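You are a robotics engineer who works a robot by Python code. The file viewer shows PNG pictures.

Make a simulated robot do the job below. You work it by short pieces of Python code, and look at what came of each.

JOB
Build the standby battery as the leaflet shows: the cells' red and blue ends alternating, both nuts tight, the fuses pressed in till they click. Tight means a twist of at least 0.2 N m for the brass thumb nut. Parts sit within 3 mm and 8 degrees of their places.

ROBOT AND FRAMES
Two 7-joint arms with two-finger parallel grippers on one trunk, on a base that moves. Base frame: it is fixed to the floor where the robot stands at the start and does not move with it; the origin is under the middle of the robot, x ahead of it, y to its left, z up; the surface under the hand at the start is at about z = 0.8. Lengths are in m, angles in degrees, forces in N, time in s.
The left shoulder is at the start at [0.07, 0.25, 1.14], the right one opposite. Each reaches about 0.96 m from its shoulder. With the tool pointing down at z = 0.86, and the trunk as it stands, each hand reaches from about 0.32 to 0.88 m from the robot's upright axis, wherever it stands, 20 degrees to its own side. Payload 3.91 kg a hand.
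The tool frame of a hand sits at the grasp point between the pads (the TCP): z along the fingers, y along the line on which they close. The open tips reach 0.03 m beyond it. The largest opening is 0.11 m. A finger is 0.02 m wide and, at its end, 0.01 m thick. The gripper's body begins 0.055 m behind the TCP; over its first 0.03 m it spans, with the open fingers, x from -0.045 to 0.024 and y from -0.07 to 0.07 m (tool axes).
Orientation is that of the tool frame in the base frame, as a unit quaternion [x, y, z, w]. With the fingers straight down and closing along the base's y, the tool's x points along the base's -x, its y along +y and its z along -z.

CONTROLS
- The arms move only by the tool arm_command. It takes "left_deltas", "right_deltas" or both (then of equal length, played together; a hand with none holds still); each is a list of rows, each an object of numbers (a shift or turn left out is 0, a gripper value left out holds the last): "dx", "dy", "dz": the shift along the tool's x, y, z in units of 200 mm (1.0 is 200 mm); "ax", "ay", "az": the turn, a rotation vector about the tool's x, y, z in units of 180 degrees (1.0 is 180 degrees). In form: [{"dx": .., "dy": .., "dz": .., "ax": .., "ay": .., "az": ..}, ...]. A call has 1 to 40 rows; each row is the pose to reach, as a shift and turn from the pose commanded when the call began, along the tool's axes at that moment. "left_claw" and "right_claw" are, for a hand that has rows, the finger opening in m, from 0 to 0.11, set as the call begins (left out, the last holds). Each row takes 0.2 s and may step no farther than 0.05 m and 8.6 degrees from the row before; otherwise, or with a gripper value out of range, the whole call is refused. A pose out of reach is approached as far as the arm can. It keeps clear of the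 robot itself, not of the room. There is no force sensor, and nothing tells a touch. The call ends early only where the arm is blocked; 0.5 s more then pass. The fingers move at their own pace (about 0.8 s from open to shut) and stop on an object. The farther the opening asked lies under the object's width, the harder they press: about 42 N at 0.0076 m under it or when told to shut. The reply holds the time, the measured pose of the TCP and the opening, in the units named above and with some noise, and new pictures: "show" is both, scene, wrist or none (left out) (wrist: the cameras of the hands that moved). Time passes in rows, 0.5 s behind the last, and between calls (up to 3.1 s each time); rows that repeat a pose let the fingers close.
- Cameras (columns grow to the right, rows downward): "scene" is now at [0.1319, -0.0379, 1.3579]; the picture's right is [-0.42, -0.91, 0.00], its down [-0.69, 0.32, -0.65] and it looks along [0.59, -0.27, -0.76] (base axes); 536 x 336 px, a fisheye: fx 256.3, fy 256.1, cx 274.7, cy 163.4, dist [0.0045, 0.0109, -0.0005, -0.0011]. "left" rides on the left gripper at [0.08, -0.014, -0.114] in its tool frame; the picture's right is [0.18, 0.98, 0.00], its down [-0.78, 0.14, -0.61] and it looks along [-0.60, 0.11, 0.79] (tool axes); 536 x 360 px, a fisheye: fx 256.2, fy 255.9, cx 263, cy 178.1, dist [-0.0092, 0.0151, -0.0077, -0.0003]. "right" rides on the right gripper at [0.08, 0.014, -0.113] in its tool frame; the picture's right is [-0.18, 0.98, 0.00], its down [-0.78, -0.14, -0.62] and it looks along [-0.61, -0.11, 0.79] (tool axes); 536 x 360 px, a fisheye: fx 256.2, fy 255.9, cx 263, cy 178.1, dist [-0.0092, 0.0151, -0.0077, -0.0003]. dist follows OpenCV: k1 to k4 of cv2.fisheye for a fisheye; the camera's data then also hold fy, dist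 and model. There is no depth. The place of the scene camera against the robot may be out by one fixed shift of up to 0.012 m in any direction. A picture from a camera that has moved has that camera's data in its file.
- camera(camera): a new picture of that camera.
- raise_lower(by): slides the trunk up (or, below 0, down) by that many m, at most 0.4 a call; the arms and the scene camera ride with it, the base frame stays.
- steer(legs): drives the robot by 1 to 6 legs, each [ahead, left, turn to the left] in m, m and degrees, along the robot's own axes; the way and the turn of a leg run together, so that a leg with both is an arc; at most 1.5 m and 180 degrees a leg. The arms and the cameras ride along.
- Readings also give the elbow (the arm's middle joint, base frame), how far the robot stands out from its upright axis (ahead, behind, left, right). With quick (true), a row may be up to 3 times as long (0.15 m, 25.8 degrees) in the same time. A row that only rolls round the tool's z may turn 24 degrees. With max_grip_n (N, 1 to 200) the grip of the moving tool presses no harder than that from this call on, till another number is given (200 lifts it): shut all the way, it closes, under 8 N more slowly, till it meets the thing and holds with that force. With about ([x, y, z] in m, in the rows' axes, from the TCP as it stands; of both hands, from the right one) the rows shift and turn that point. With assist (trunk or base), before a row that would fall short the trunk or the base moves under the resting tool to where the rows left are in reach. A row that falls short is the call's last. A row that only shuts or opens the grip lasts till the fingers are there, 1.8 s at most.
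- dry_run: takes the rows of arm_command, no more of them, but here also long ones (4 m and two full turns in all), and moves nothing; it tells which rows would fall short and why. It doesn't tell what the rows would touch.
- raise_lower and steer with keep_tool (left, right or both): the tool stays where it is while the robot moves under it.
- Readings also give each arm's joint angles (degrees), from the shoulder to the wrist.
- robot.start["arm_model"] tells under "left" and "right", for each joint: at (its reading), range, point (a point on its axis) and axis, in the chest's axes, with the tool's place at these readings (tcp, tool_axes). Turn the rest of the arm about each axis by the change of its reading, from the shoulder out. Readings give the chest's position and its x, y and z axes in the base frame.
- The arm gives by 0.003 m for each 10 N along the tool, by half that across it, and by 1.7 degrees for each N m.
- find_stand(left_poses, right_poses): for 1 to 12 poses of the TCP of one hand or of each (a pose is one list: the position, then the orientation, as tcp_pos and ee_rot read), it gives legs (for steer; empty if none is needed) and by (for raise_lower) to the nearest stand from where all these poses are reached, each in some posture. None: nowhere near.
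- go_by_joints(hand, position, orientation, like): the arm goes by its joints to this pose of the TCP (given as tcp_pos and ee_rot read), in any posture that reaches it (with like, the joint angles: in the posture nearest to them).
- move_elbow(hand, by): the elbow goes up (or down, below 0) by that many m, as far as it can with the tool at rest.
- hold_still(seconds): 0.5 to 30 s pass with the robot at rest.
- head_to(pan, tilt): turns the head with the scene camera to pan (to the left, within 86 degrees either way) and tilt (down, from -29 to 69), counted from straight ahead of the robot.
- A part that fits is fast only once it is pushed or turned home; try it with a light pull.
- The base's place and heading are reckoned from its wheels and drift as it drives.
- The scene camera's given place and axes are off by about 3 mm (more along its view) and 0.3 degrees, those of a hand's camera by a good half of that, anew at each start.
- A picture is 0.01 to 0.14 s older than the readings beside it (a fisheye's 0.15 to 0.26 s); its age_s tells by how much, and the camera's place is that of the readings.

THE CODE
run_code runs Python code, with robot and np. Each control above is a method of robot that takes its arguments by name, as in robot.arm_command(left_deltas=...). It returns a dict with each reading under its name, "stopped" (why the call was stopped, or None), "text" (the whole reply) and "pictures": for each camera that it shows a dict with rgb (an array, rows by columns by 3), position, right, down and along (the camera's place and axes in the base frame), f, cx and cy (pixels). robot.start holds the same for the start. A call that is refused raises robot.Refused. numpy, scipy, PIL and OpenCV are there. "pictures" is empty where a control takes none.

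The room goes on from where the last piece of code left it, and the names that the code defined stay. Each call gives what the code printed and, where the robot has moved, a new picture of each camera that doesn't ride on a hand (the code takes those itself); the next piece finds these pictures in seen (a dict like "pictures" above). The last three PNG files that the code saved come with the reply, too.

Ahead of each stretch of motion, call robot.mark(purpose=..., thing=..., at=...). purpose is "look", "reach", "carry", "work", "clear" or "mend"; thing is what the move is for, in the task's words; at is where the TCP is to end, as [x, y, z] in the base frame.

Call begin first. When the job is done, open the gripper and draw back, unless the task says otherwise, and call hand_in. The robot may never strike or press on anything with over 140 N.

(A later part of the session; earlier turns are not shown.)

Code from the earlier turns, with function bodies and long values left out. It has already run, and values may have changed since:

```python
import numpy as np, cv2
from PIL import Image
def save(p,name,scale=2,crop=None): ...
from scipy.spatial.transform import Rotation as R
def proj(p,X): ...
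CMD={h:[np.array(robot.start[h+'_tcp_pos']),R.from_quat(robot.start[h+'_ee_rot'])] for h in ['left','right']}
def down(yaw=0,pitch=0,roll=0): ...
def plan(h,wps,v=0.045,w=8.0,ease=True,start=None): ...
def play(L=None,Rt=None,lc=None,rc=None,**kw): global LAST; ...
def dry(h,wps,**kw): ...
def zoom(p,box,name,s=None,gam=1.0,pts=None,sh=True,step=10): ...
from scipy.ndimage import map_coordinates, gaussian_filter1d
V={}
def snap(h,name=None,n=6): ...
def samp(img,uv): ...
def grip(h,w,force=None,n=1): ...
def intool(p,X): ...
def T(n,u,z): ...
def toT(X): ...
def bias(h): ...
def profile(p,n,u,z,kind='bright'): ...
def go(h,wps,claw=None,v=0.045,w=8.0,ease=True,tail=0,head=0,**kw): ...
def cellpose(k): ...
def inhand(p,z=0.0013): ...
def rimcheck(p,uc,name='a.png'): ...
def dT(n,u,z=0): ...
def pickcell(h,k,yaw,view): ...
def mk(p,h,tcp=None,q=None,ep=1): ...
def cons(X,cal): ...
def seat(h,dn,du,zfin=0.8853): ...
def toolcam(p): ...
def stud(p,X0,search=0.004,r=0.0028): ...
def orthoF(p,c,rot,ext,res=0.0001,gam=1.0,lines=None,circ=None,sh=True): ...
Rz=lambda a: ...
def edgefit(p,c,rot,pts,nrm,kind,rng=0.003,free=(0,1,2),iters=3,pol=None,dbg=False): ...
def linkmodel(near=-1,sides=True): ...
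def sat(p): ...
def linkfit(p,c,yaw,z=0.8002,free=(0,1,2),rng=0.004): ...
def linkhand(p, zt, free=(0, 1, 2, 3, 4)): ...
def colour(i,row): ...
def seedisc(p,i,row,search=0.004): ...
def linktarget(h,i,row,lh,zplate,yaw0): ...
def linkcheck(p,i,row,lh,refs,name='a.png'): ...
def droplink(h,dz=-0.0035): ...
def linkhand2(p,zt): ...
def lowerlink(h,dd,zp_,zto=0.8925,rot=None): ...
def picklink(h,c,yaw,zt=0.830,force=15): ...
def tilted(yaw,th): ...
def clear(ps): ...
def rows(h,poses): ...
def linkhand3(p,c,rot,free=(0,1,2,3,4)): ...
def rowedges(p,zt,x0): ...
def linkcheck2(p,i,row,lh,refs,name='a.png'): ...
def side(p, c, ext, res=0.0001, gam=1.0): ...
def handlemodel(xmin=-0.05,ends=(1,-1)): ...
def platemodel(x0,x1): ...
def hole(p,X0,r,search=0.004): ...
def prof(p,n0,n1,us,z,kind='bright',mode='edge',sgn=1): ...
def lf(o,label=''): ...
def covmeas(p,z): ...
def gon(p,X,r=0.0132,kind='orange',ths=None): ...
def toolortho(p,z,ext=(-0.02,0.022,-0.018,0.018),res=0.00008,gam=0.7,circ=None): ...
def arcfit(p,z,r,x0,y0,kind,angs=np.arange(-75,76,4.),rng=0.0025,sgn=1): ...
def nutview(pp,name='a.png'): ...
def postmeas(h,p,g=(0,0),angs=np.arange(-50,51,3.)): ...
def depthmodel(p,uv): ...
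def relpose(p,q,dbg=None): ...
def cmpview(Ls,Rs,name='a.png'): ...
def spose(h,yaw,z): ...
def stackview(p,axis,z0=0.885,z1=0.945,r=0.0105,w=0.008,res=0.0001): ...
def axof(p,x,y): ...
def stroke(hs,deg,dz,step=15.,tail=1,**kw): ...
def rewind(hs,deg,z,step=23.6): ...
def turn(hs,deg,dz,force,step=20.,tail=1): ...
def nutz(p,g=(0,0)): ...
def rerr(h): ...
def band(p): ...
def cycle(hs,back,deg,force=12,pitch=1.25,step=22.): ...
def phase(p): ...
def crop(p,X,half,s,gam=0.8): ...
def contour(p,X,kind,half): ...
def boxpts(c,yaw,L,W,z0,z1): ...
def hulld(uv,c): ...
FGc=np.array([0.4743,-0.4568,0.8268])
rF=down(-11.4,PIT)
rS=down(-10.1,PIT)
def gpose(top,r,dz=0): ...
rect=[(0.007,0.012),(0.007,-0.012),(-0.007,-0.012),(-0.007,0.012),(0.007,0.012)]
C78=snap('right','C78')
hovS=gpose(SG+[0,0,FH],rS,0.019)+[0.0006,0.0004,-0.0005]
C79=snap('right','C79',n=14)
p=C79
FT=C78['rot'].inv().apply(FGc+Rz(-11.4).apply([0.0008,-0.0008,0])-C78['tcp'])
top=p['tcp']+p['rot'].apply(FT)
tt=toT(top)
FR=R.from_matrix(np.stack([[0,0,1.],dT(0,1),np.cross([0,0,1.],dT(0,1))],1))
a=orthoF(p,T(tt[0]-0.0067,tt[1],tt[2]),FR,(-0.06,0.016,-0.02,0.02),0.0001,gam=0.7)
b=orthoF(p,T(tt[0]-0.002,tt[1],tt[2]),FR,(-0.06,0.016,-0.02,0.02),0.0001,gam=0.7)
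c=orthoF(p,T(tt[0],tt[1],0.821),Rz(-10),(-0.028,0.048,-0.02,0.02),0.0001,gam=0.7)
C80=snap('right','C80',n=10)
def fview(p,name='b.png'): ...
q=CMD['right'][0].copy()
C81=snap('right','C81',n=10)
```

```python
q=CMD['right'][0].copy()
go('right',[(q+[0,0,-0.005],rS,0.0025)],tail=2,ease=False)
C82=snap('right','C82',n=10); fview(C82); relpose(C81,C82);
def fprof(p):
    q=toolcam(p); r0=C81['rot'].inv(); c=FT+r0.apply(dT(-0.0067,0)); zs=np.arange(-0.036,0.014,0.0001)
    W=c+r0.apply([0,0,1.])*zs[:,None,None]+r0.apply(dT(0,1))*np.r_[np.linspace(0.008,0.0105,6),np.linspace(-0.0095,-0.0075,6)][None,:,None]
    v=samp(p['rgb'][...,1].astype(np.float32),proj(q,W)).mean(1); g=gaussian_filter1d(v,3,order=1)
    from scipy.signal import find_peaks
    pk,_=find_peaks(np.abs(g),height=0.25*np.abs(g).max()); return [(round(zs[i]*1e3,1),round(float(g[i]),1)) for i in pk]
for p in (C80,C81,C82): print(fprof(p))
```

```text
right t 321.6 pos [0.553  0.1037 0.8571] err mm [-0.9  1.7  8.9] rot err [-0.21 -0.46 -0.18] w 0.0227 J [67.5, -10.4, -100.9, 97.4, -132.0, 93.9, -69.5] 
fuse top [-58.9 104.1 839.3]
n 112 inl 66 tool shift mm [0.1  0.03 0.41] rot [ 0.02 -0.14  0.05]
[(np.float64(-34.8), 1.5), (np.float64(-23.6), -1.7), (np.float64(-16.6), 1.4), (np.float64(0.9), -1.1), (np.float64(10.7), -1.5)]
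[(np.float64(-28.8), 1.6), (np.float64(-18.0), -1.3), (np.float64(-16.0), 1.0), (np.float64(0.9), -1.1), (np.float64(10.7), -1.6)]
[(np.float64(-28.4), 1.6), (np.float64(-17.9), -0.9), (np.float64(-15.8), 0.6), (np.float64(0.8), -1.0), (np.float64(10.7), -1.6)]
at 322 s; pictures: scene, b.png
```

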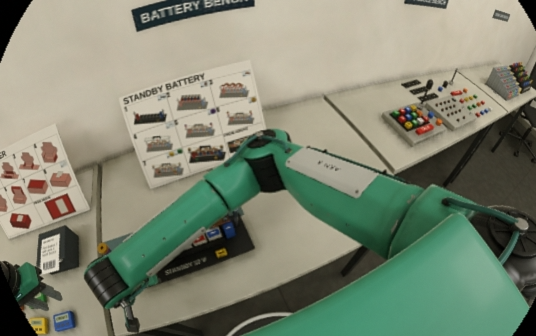

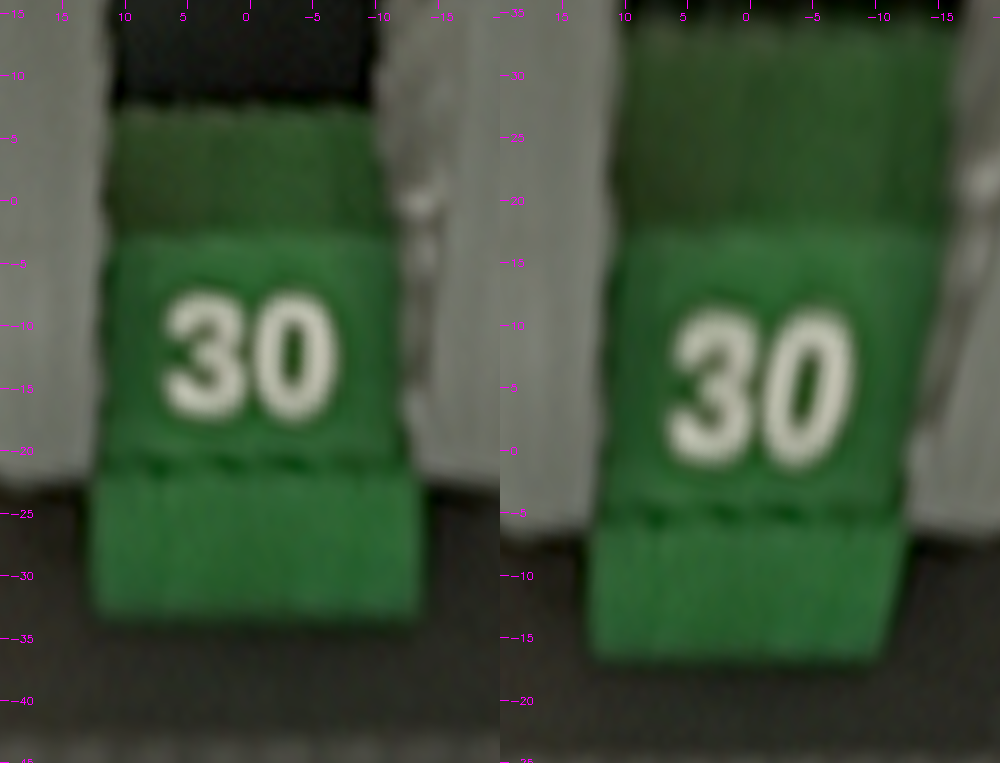

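```python
q=CMD['right'][0].copy(); q[2]=0.8588
go('right',[(q,rS,0.004)],tail=2,ease=False)
C83=snap('right','C83',n=10); fview(C83); relpose(C82,C83); print(fprof(C83))
```

```text
right t 322.7 pos [0.5536 0.1036 0.8573] err mm [-0.3  1.6 -1.5] rot err [-0.01  0.47 -0.16] w 0.0227 J [67.7, -10.2, -100.6, 97.6, -131.2, 93.8, -69.7] 
fuse top [-58.5 104.2 839.3]
n 109 inl 55 tool shift mm [-0.25  0.1  -0.05] rot [ 0.1   0.38 -0.08]
[(np.float64(-28.5), 1.6), (np.float64(-17.8), -1.2), (np.float64(-15.8), 0.8), (np.float64(0.9), -1.1), (np.float64(10.7), -1.6)]
at 323 s; pictures: scene, b.png
```

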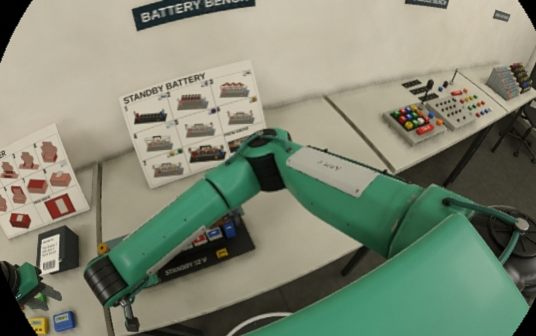

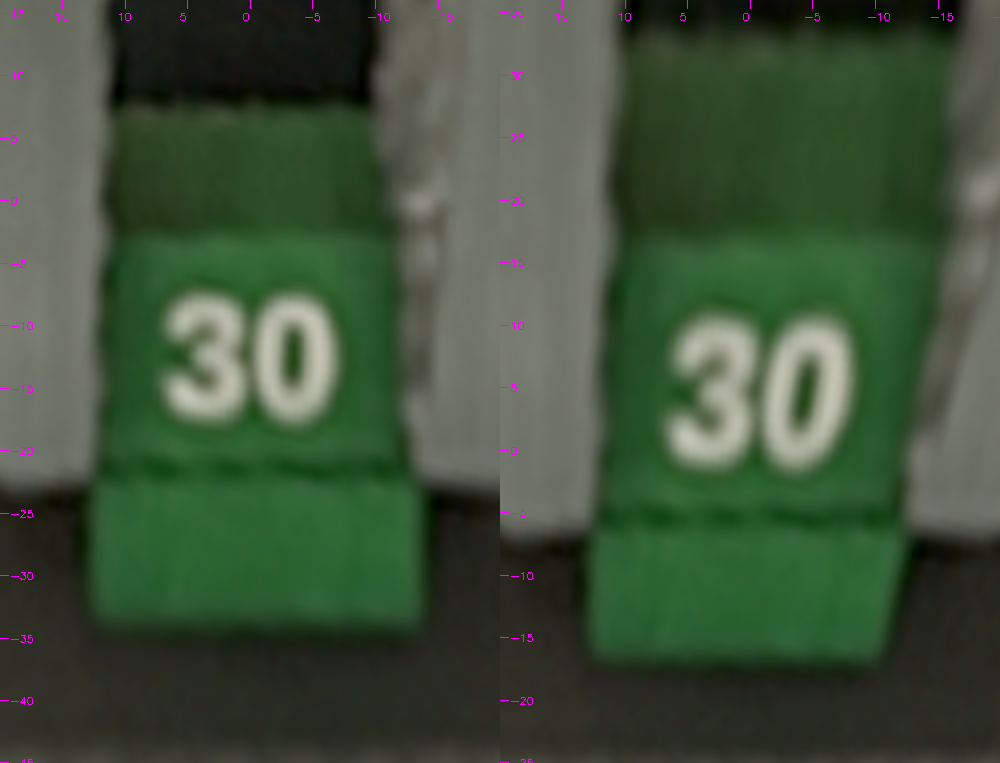

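```python
q=CMD['right'][0].copy(); q[2]=0.8568
robot.mark(purpose='clear',thing='green fuse',at=[float(x) for x in q+dT(-0.004,0,0.02)])
play(Rt=[(q,rS),(q,rS),(q+dT(-0.001,0,0.006),rS),(q+dT(-0.004,0,0.02),rS)],rc=0.04)
FYc=FGc+Rz(-11.4).apply([0,-0.060,0])
g=gpose(FYc,rF)+Rz(-11.4).apply([0.0006,0.0,-0.0005])
robot.mark(purpose='reach',thing='yellow fuse',at=[float(x) for x in g])
wR=[(q+dT(-0.015,-0.03,0.04),rS,0.025),(g+dT(-0.01,0.12,0.055),rF),(g+[0,0,0.035],rF,0.03),(g,rF,0.01)]
go('right',wR,tail=2)
C84=snap('right','C84')
Image.fromarray(orthoF(C84,FYc,Rz(-11.4),(-0.04,0.025,-0.035,0.035),0.0001,gam=0.9,lines=[rect])).save('b.png')
print(Rz(11.4).apply(C84['tcp']+C84['rot'].apply([0,0,0.03])-FYc))
```

```text
right t 324.0 pos [0.5491 0.1013 0.8769] err mm [-0.9 -1.4  0.1] rot err [-0.41  0.03 -0.11] w 0.0395 J [68.3, -10.3, -98.9, 99.3, -130.6, 96.4, -69.6] 
right t 328.9 pos [ 0.4505 -0.5161  0.844 ] err mm [-2.5 -2.4  0.3] rot err [-0.29  0.23 -0.08] w 0.0395 J [71.3, 89.1, -108.2, 128.9, -134.6, 50.3, -122.0] 
[-0.00143342 -0.00300867 -0.01102091]
at 329 s; pictures: scene, b.png
```

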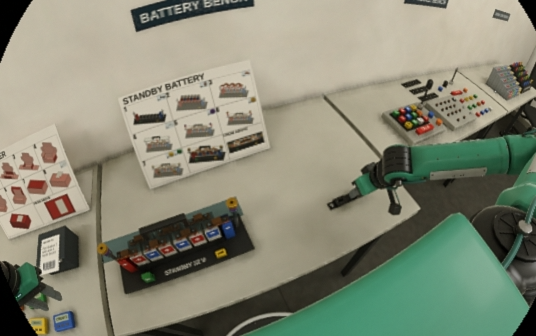

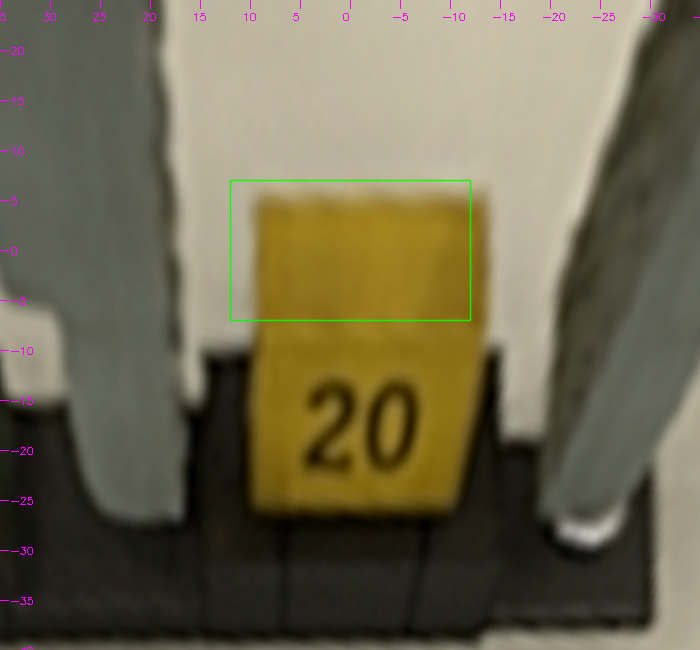

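```python
grip('right',0.0,force=200)
C85=snap('right','C85')
im0=orthoF(C85,FYc,Rz(-11.4),(-0.04,0.025,-0.03,0.03),0.0001,gam=0.8,lines=[rect])
hovY=hovS+dT(0.0004,0.002)+dT(0.0002,-0.200)
g=CMD['right'][0].copy()
robot.mark(purpose='carry',thing='yellow fuse',at=[float(x) for x in hovY-[0,0,0.018]])
wR=[(g+[0,0,0.025],rF,0.008),(g+dT(-0.005,0.04,0.05),rF,0.03),(hovY+dT(-0.012,-0.05,0.018),rS),(hovY,rS,0.015)]
go('right',wR,tail=2)
C86=snap('right','C86',n=12); p=C86
save(p,'a.png',2)
tt=toT(p['tcp']+p['rot'].apply(FT)); print(tt)
a=orthoF(p,T(tt[0]-0.0067,tt[1],tt[2]),FR,(-0.06,0.016,-0.02,0.02),0.0001,gam=0.8)
b=orthoF(p,T(tt[0]-0.002,tt[1],tt[2]),FR,(-0.06,0.016,-0.02,0.02),0.0001,gam=0.8)
c=orthoF(p,T(tt[0],tt[1],0.821),Rz(-10),(-0.028,0.048,-0.02,0.02),0.0001,gam=0.8)
Image.fromarray(np.hstack([a[:750],b[:750],c[:750]])).save('b.png')
Image.fromarray(np.hstack([side(p,T(0.0,0.169,0.91),(-0.025,0.035,-0.03,0.03),res=0.0001,gam=0.8),side(p,T(-0.059,0.102,0.825),(-0.025,0.035,-0.03,0.03),res=0.0001,gam=0.8)])).save('c.png')
```

```text
right t 330.1 pos [ 0.4519 -0.5159  0.8447] err mm [-1.1 -2.2  1. ] rot err [-0.29  0.35  0.03] w 0.0227 J [71.4, 89.0, -108.1, 128.8, -134.4, 50.5, -122.2] 
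right t 334.9 pos [ 0.5193 -0.0953  0.8743] err mm [-0.1 -0.3 -0.4] rot err [-0.32  0.03  0.02] w 0.0227 J [70.5, 18.5, -102.0, 126.6, -134.5, 94.3, -69.7] 
[-0.0576327  -0.09770591  0.85636305]
at 335 s; pictures: scene, a.png, b.png, c.png
```

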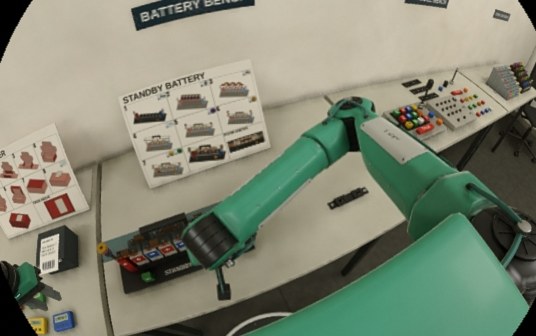

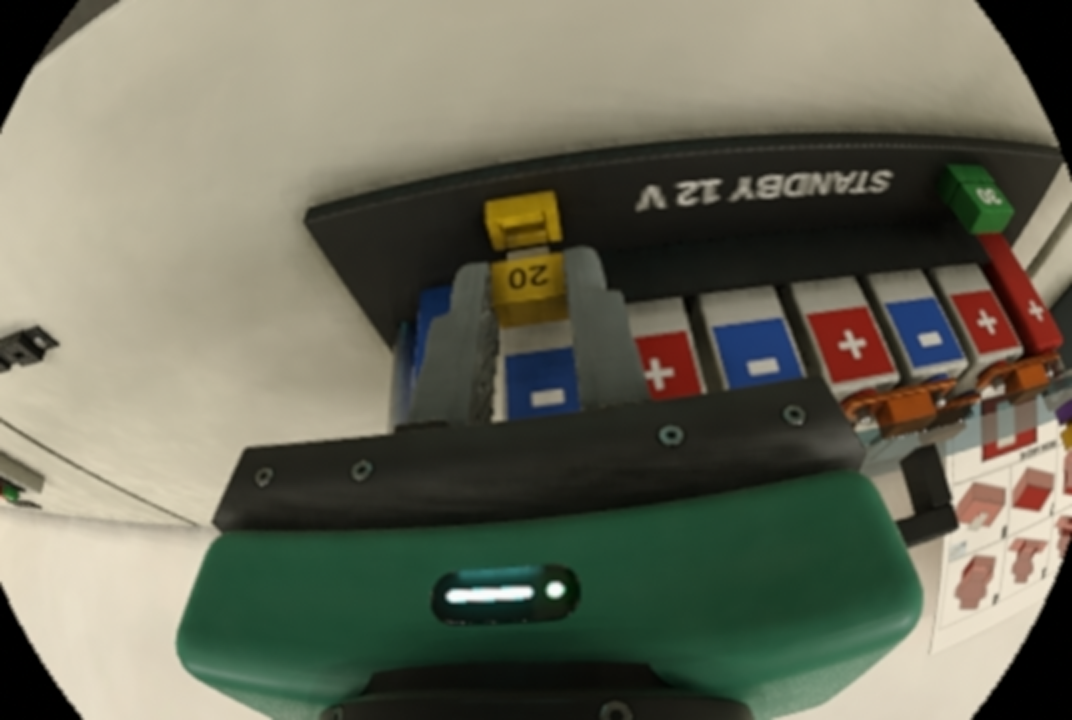

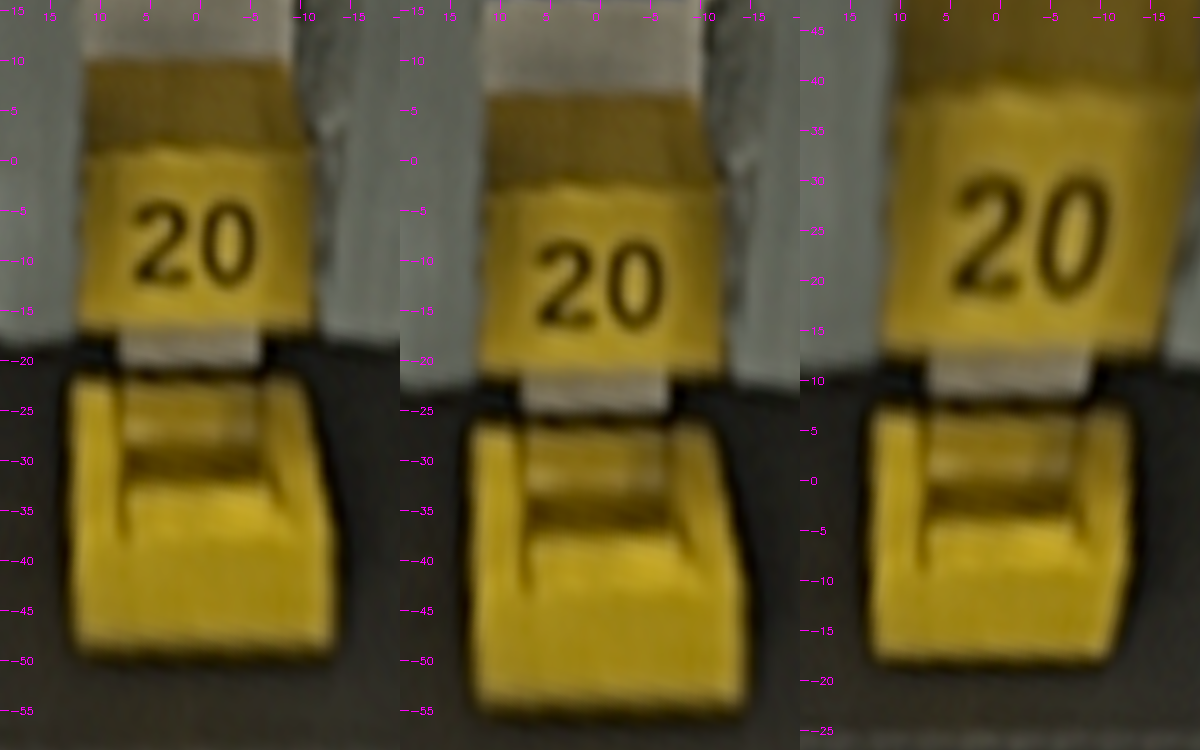

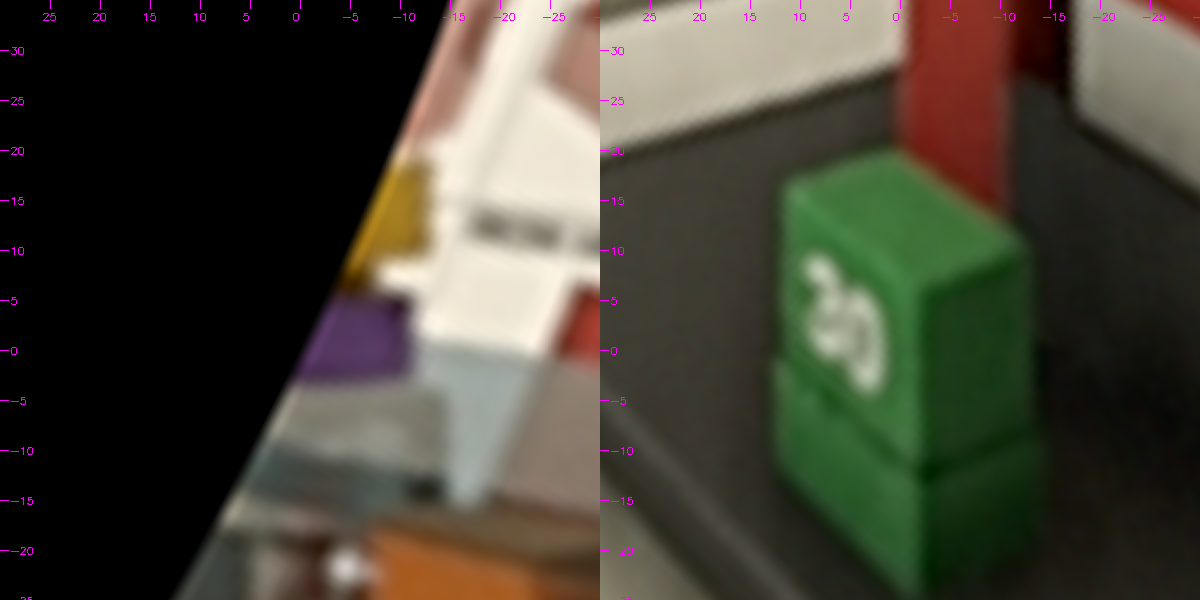

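```python
q=CMD['right'][0]+dT(-0.0012,-0.0005)
go('right',[(q+[0,0,-0.006],rS,0.004),(q+[0,0,-0.0135],rS,0.003)],tail=2)
C87=snap('right','C87',n=10); fview(C87); print(fprof(C87))
```

```text
right t 336.6 pos [ 0.5172 -0.0954  0.8628] err mm [-0.9 -0.1  1.6] rot err [-0.23 -0.21  0.05] w 0.0227 J [69.6, 18.5, -103.2, 126.0, -136.4, 93.5, -69.5] 
fuse top [-59.6 -98.1 844.9]
[(np.float64(-35.1), 3.1), (np.float64(-23.5), -3.1), (np.float64(-16.6), 2.4), (np.float64(0.9), -1.7), (np.float64(10.7), -2.2)]
at 337 s; pictures: scene, b.png
```

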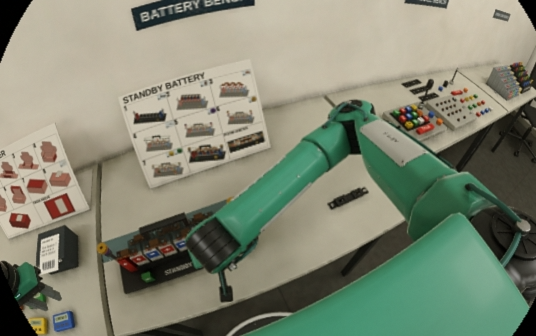

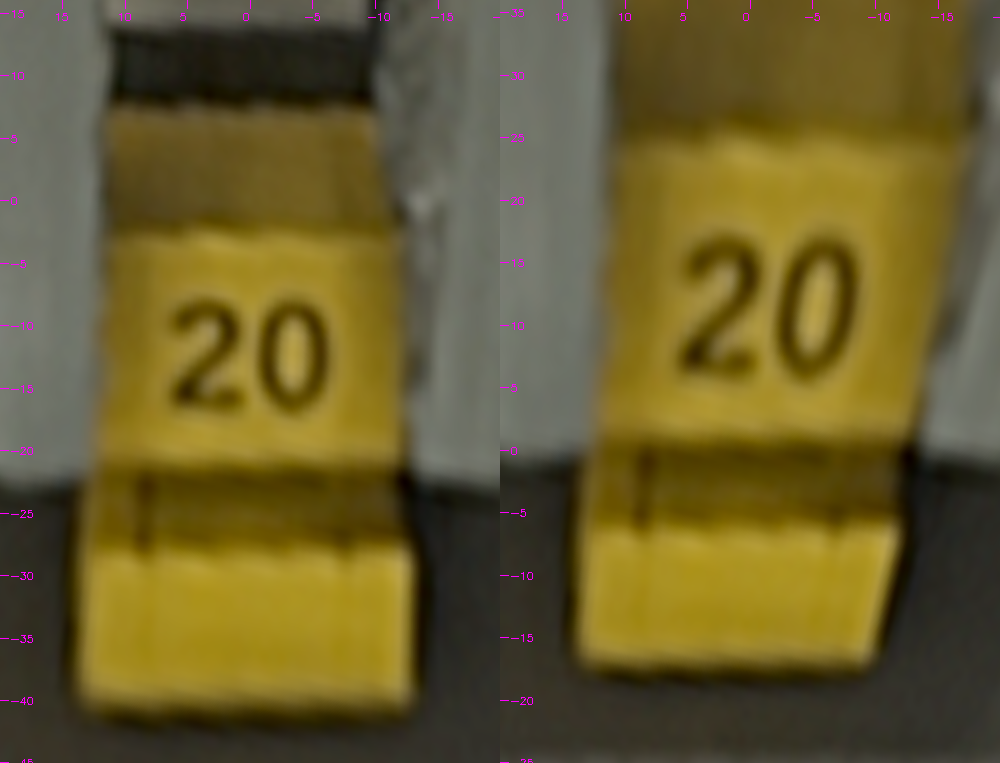

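```python
q=CMD['right'][0].copy()
robot.mark(purpose='work',thing='yellow fuse',at=[float(x) for x in q+[0,0,-0.005]])
go('right',[(q+dT(0,0.0002,-0.013),rS,0.0025)],tail=2,ease=False)
C88=snap('right','C88',n=10); fview(C88); print(fprof(C88))
```

```text
right t 338.3 pos [ 0.5167 -0.0941  0.8569] err mm [-1.4  1.   8.7] rot err [-0.15 -0.58  0.06] w 0.0227 J [69.1, 18.4, -103.9, 125.3, -137.5, 92.9, -69.5] 
fuse top [-60.2 -96.9 839.1]
[(np.float64(-28.5), 2.9), (np.float64(-17.7), -1.4), (np.float64(-15.7), 0.8), (np.float64(0.9), -1.3), (np.float64(10.6), -2.0)]
at 338 s; pictures: scene, b.png
```

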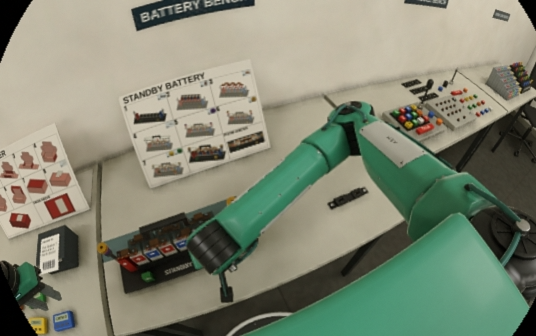

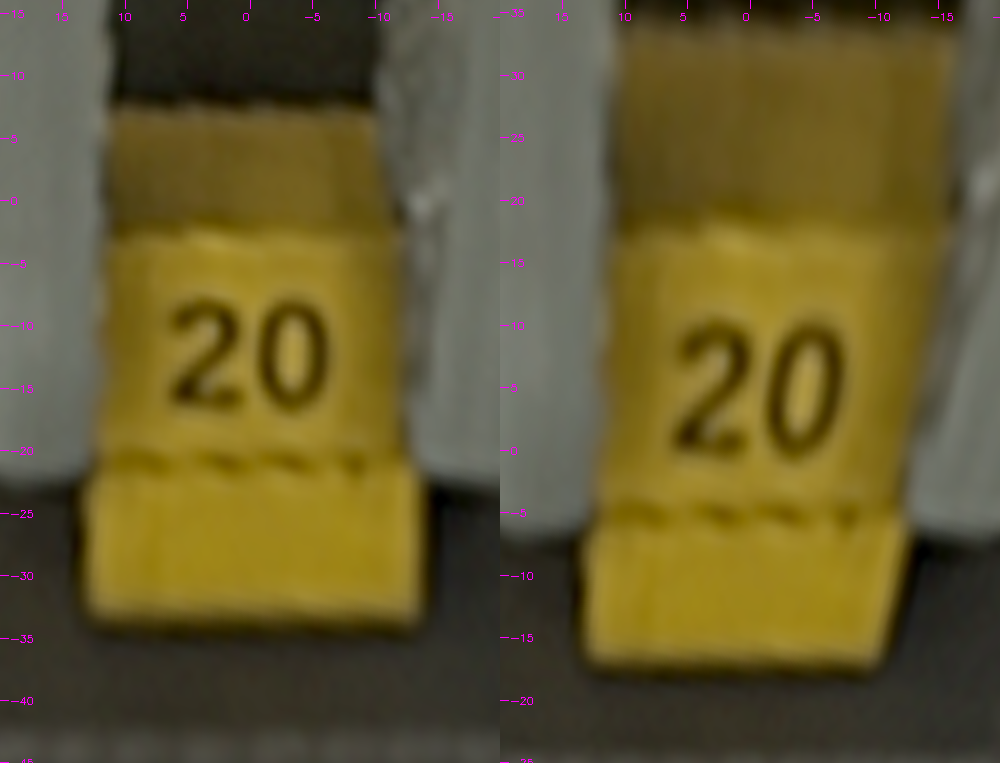

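```python
q=CMD['right'][0].copy(); q[2]=0.859
go('right',[(q,rS,0.004)],tail=2,ease=False)
C89=snap('right','C89',n=10); fview(C89); relpose(C88,C89); print(fprof(C89))
```

```text
right t 339.4 pos [ 0.5171 -0.0943  0.8572] err mm [-1.   0.8 -1.8] rot err [-0.09  0.01  0.06] w 0.0227 J [69.2, 18.5, -103.7, 125.5, -136.7, 92.8, -69.6] 
fuse top [-60.  -97.  839.3]
n 131 inl 83 tool shift mm [-0.07  0.06 -0.19] rot [0.06 0.2  0.09]
[(np.float64(-28.6), 2.9), (np.float64(-17.8), -1.7), (np.float64(-15.8), 1.2), (np.float64(0.8), -1.3), (np.float64(10.7), -1.8)]
at 339 s; pictures: scene, b.png
```

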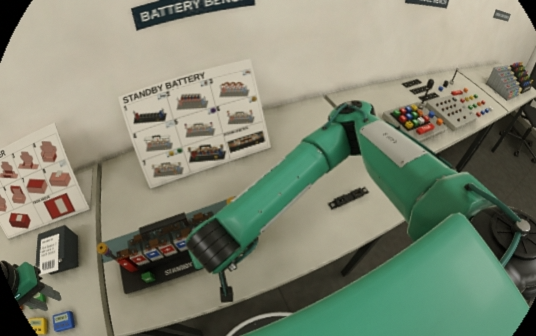

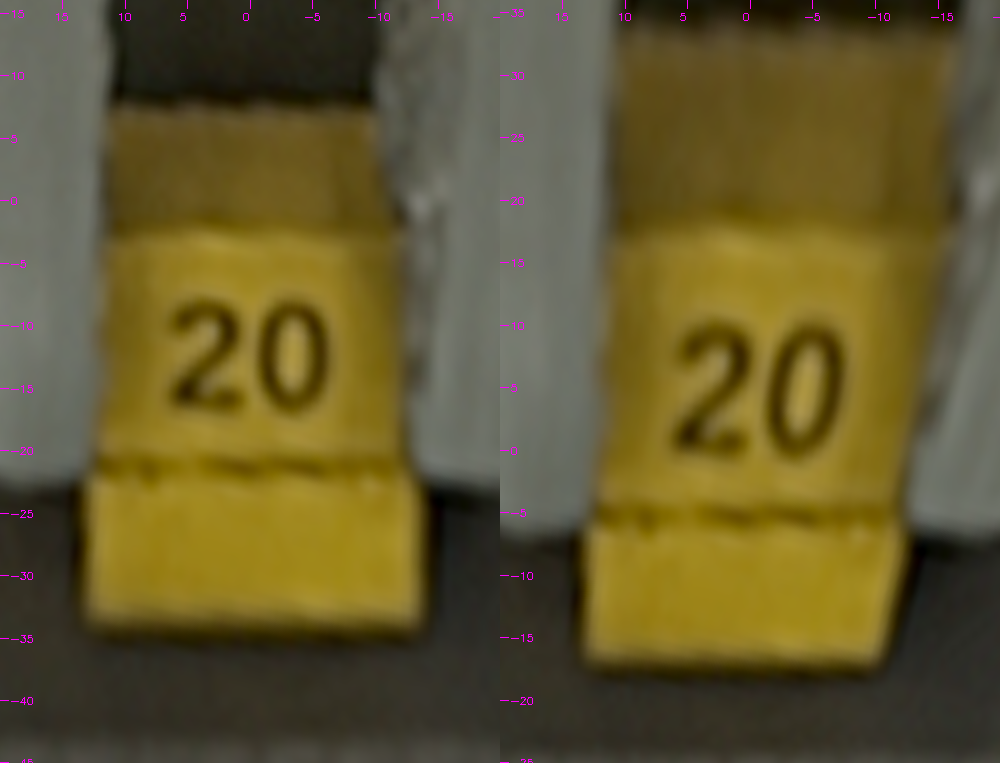

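```python
q=CMD['right'][0].copy(); q[2]=0.8567
end=T(-0.04,-0.37,0.94)
robot.mark(purpose='clear',thing='yellow fuse',at=[float(x) for x in end])
wR=[(q+dT(-0.005,0,0.025),rS,0.012),(q+dT(-0.015,-0.04,0.05),rS,0.03),(T(-0.075,-0.27,0.925),down(-10,16)),(end,down(-10,8),0.035)]
print(dry('right',wR)['text'])
PR=[(q,rS)]*2+plan('right',wR,start=(q,rS))
play(Rt=PR+[PR[-1]],rc=0.045)
S=snap('scene','S_end',n=12); C90=snap('right','C90',n=8); B68=snap('left','B68',n=8)
zoom(S,(85,170,275,305),'a.png',7,0.85); save(C90,'b.png',2); save(B68,'c.png',2)
```

```text
12 every row is in reach
every row is in reach
right t 343.5 pos [ 0.4998 -0.3681  0.9412] err mm [-0.4  0.8  1.2] rot err [-0.2   0.19 -0.13] w 0.0444 J [81.7, 67.6, -97.5, 135.3, -110.7, 79.0, -110.1] 
a.png origin 85 170 scale 7
at 343 s; pictures: scene, a.png, b.png, c.png
```

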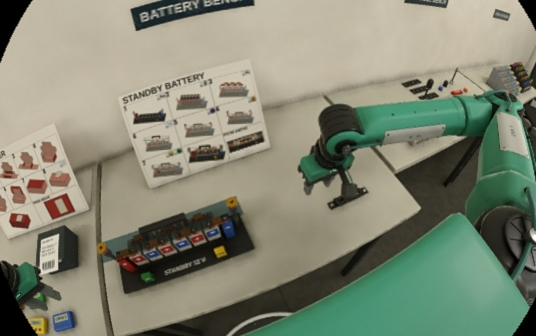

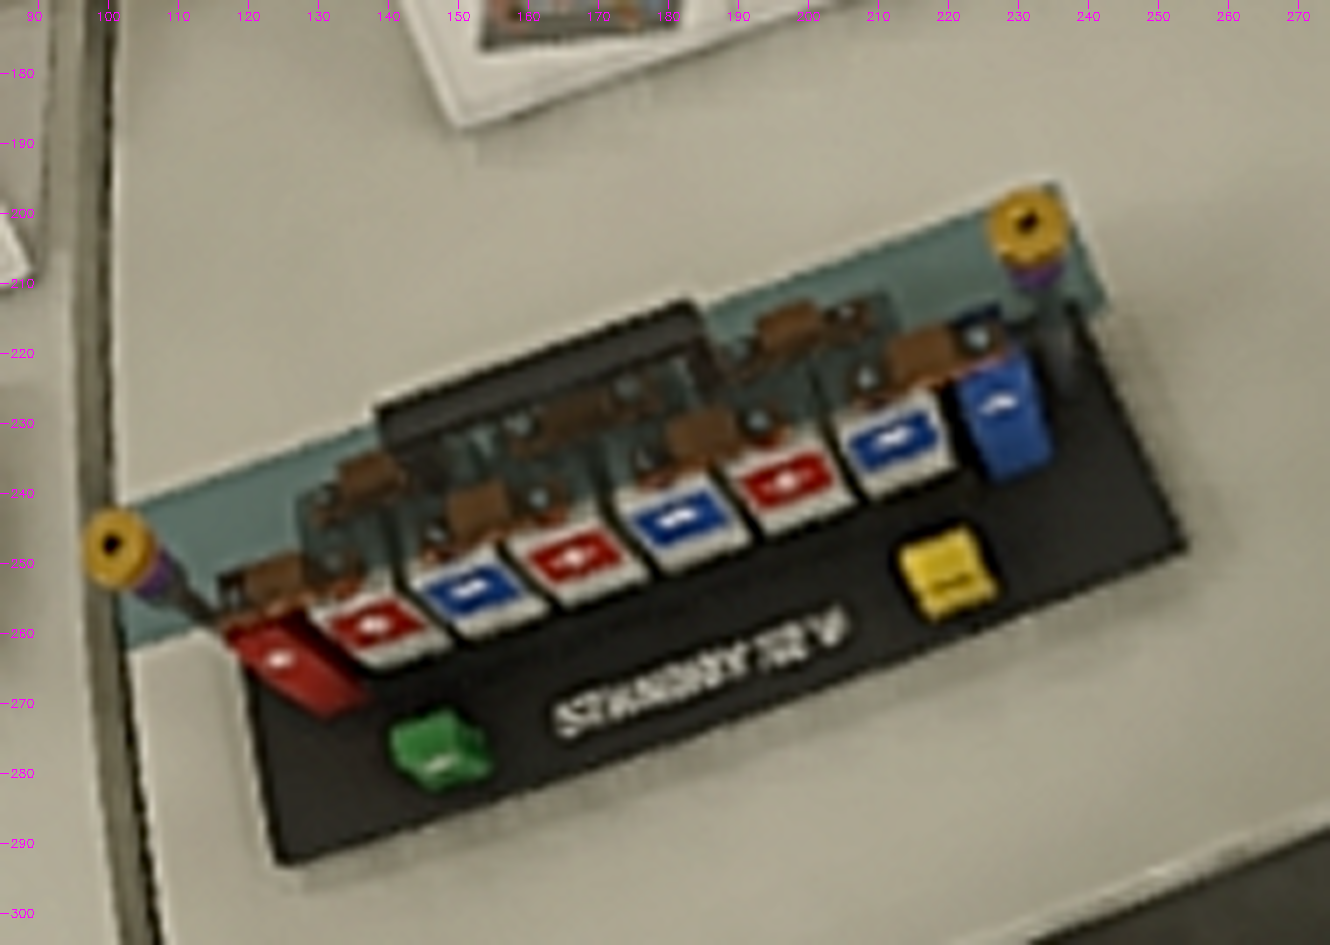

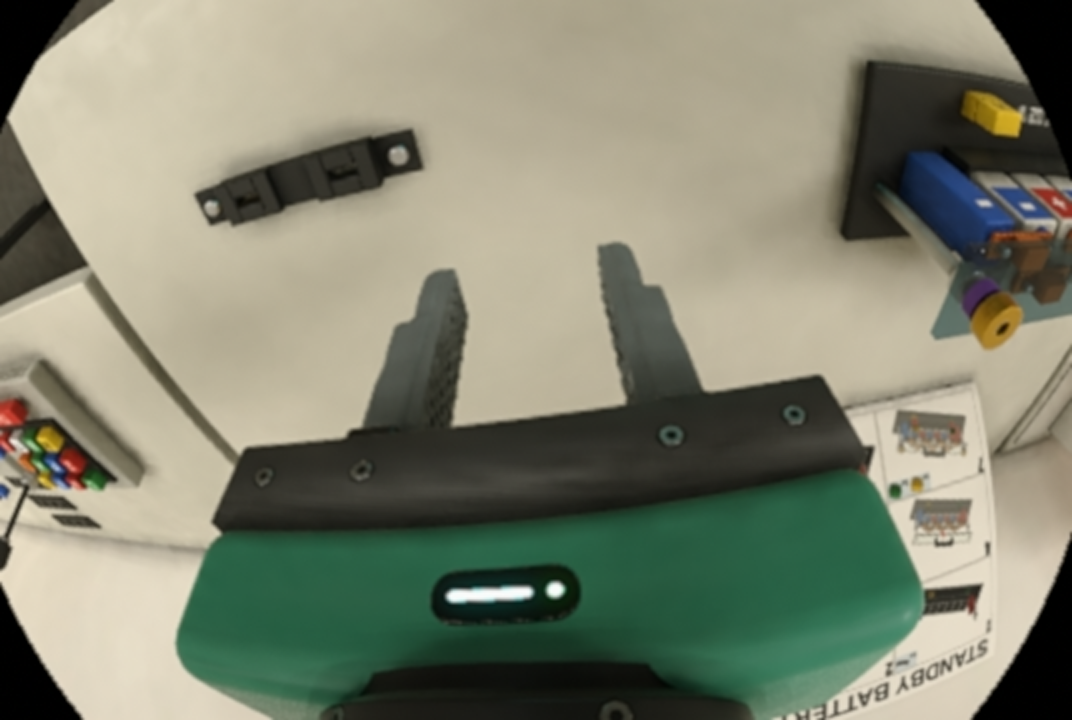

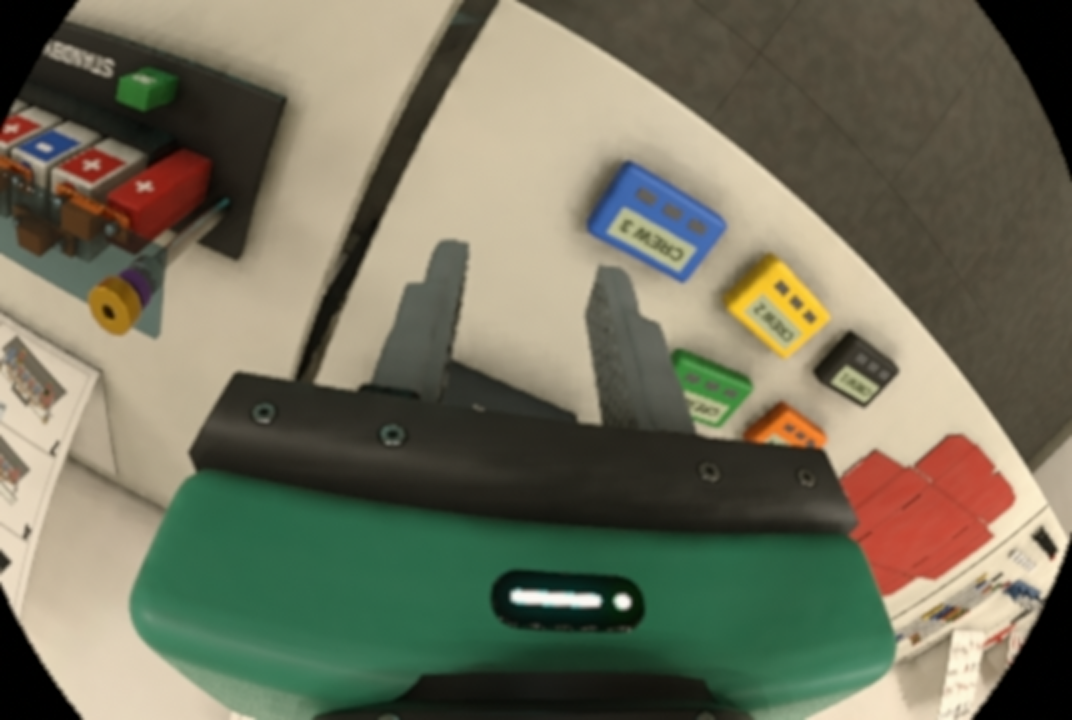

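```python
def topview(p): return orthoF(p,[0.62,-0.1,0.80],Rz(0),(-0.3,0.35,-0.62,0.62),0.0011,sh=False)
Image.fromarray(np.vstack([topview(V['S2']),topview(V['S_end'])])).save('a.png')
```

```text
at 343 s; pictures: a.png
```

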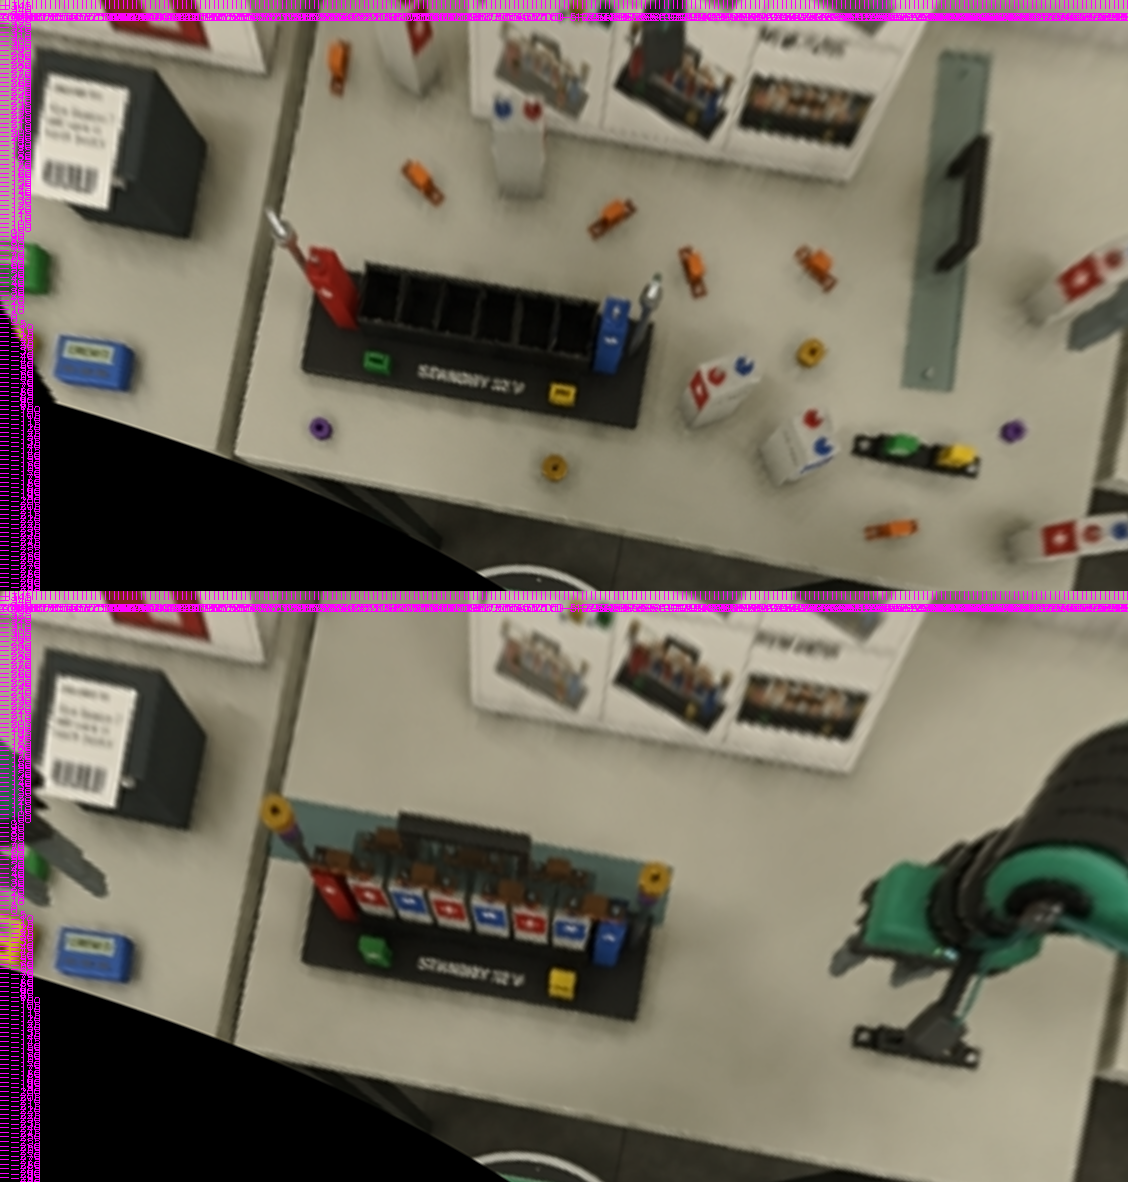

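Request:
hand_in()

```text
Handed in.
```

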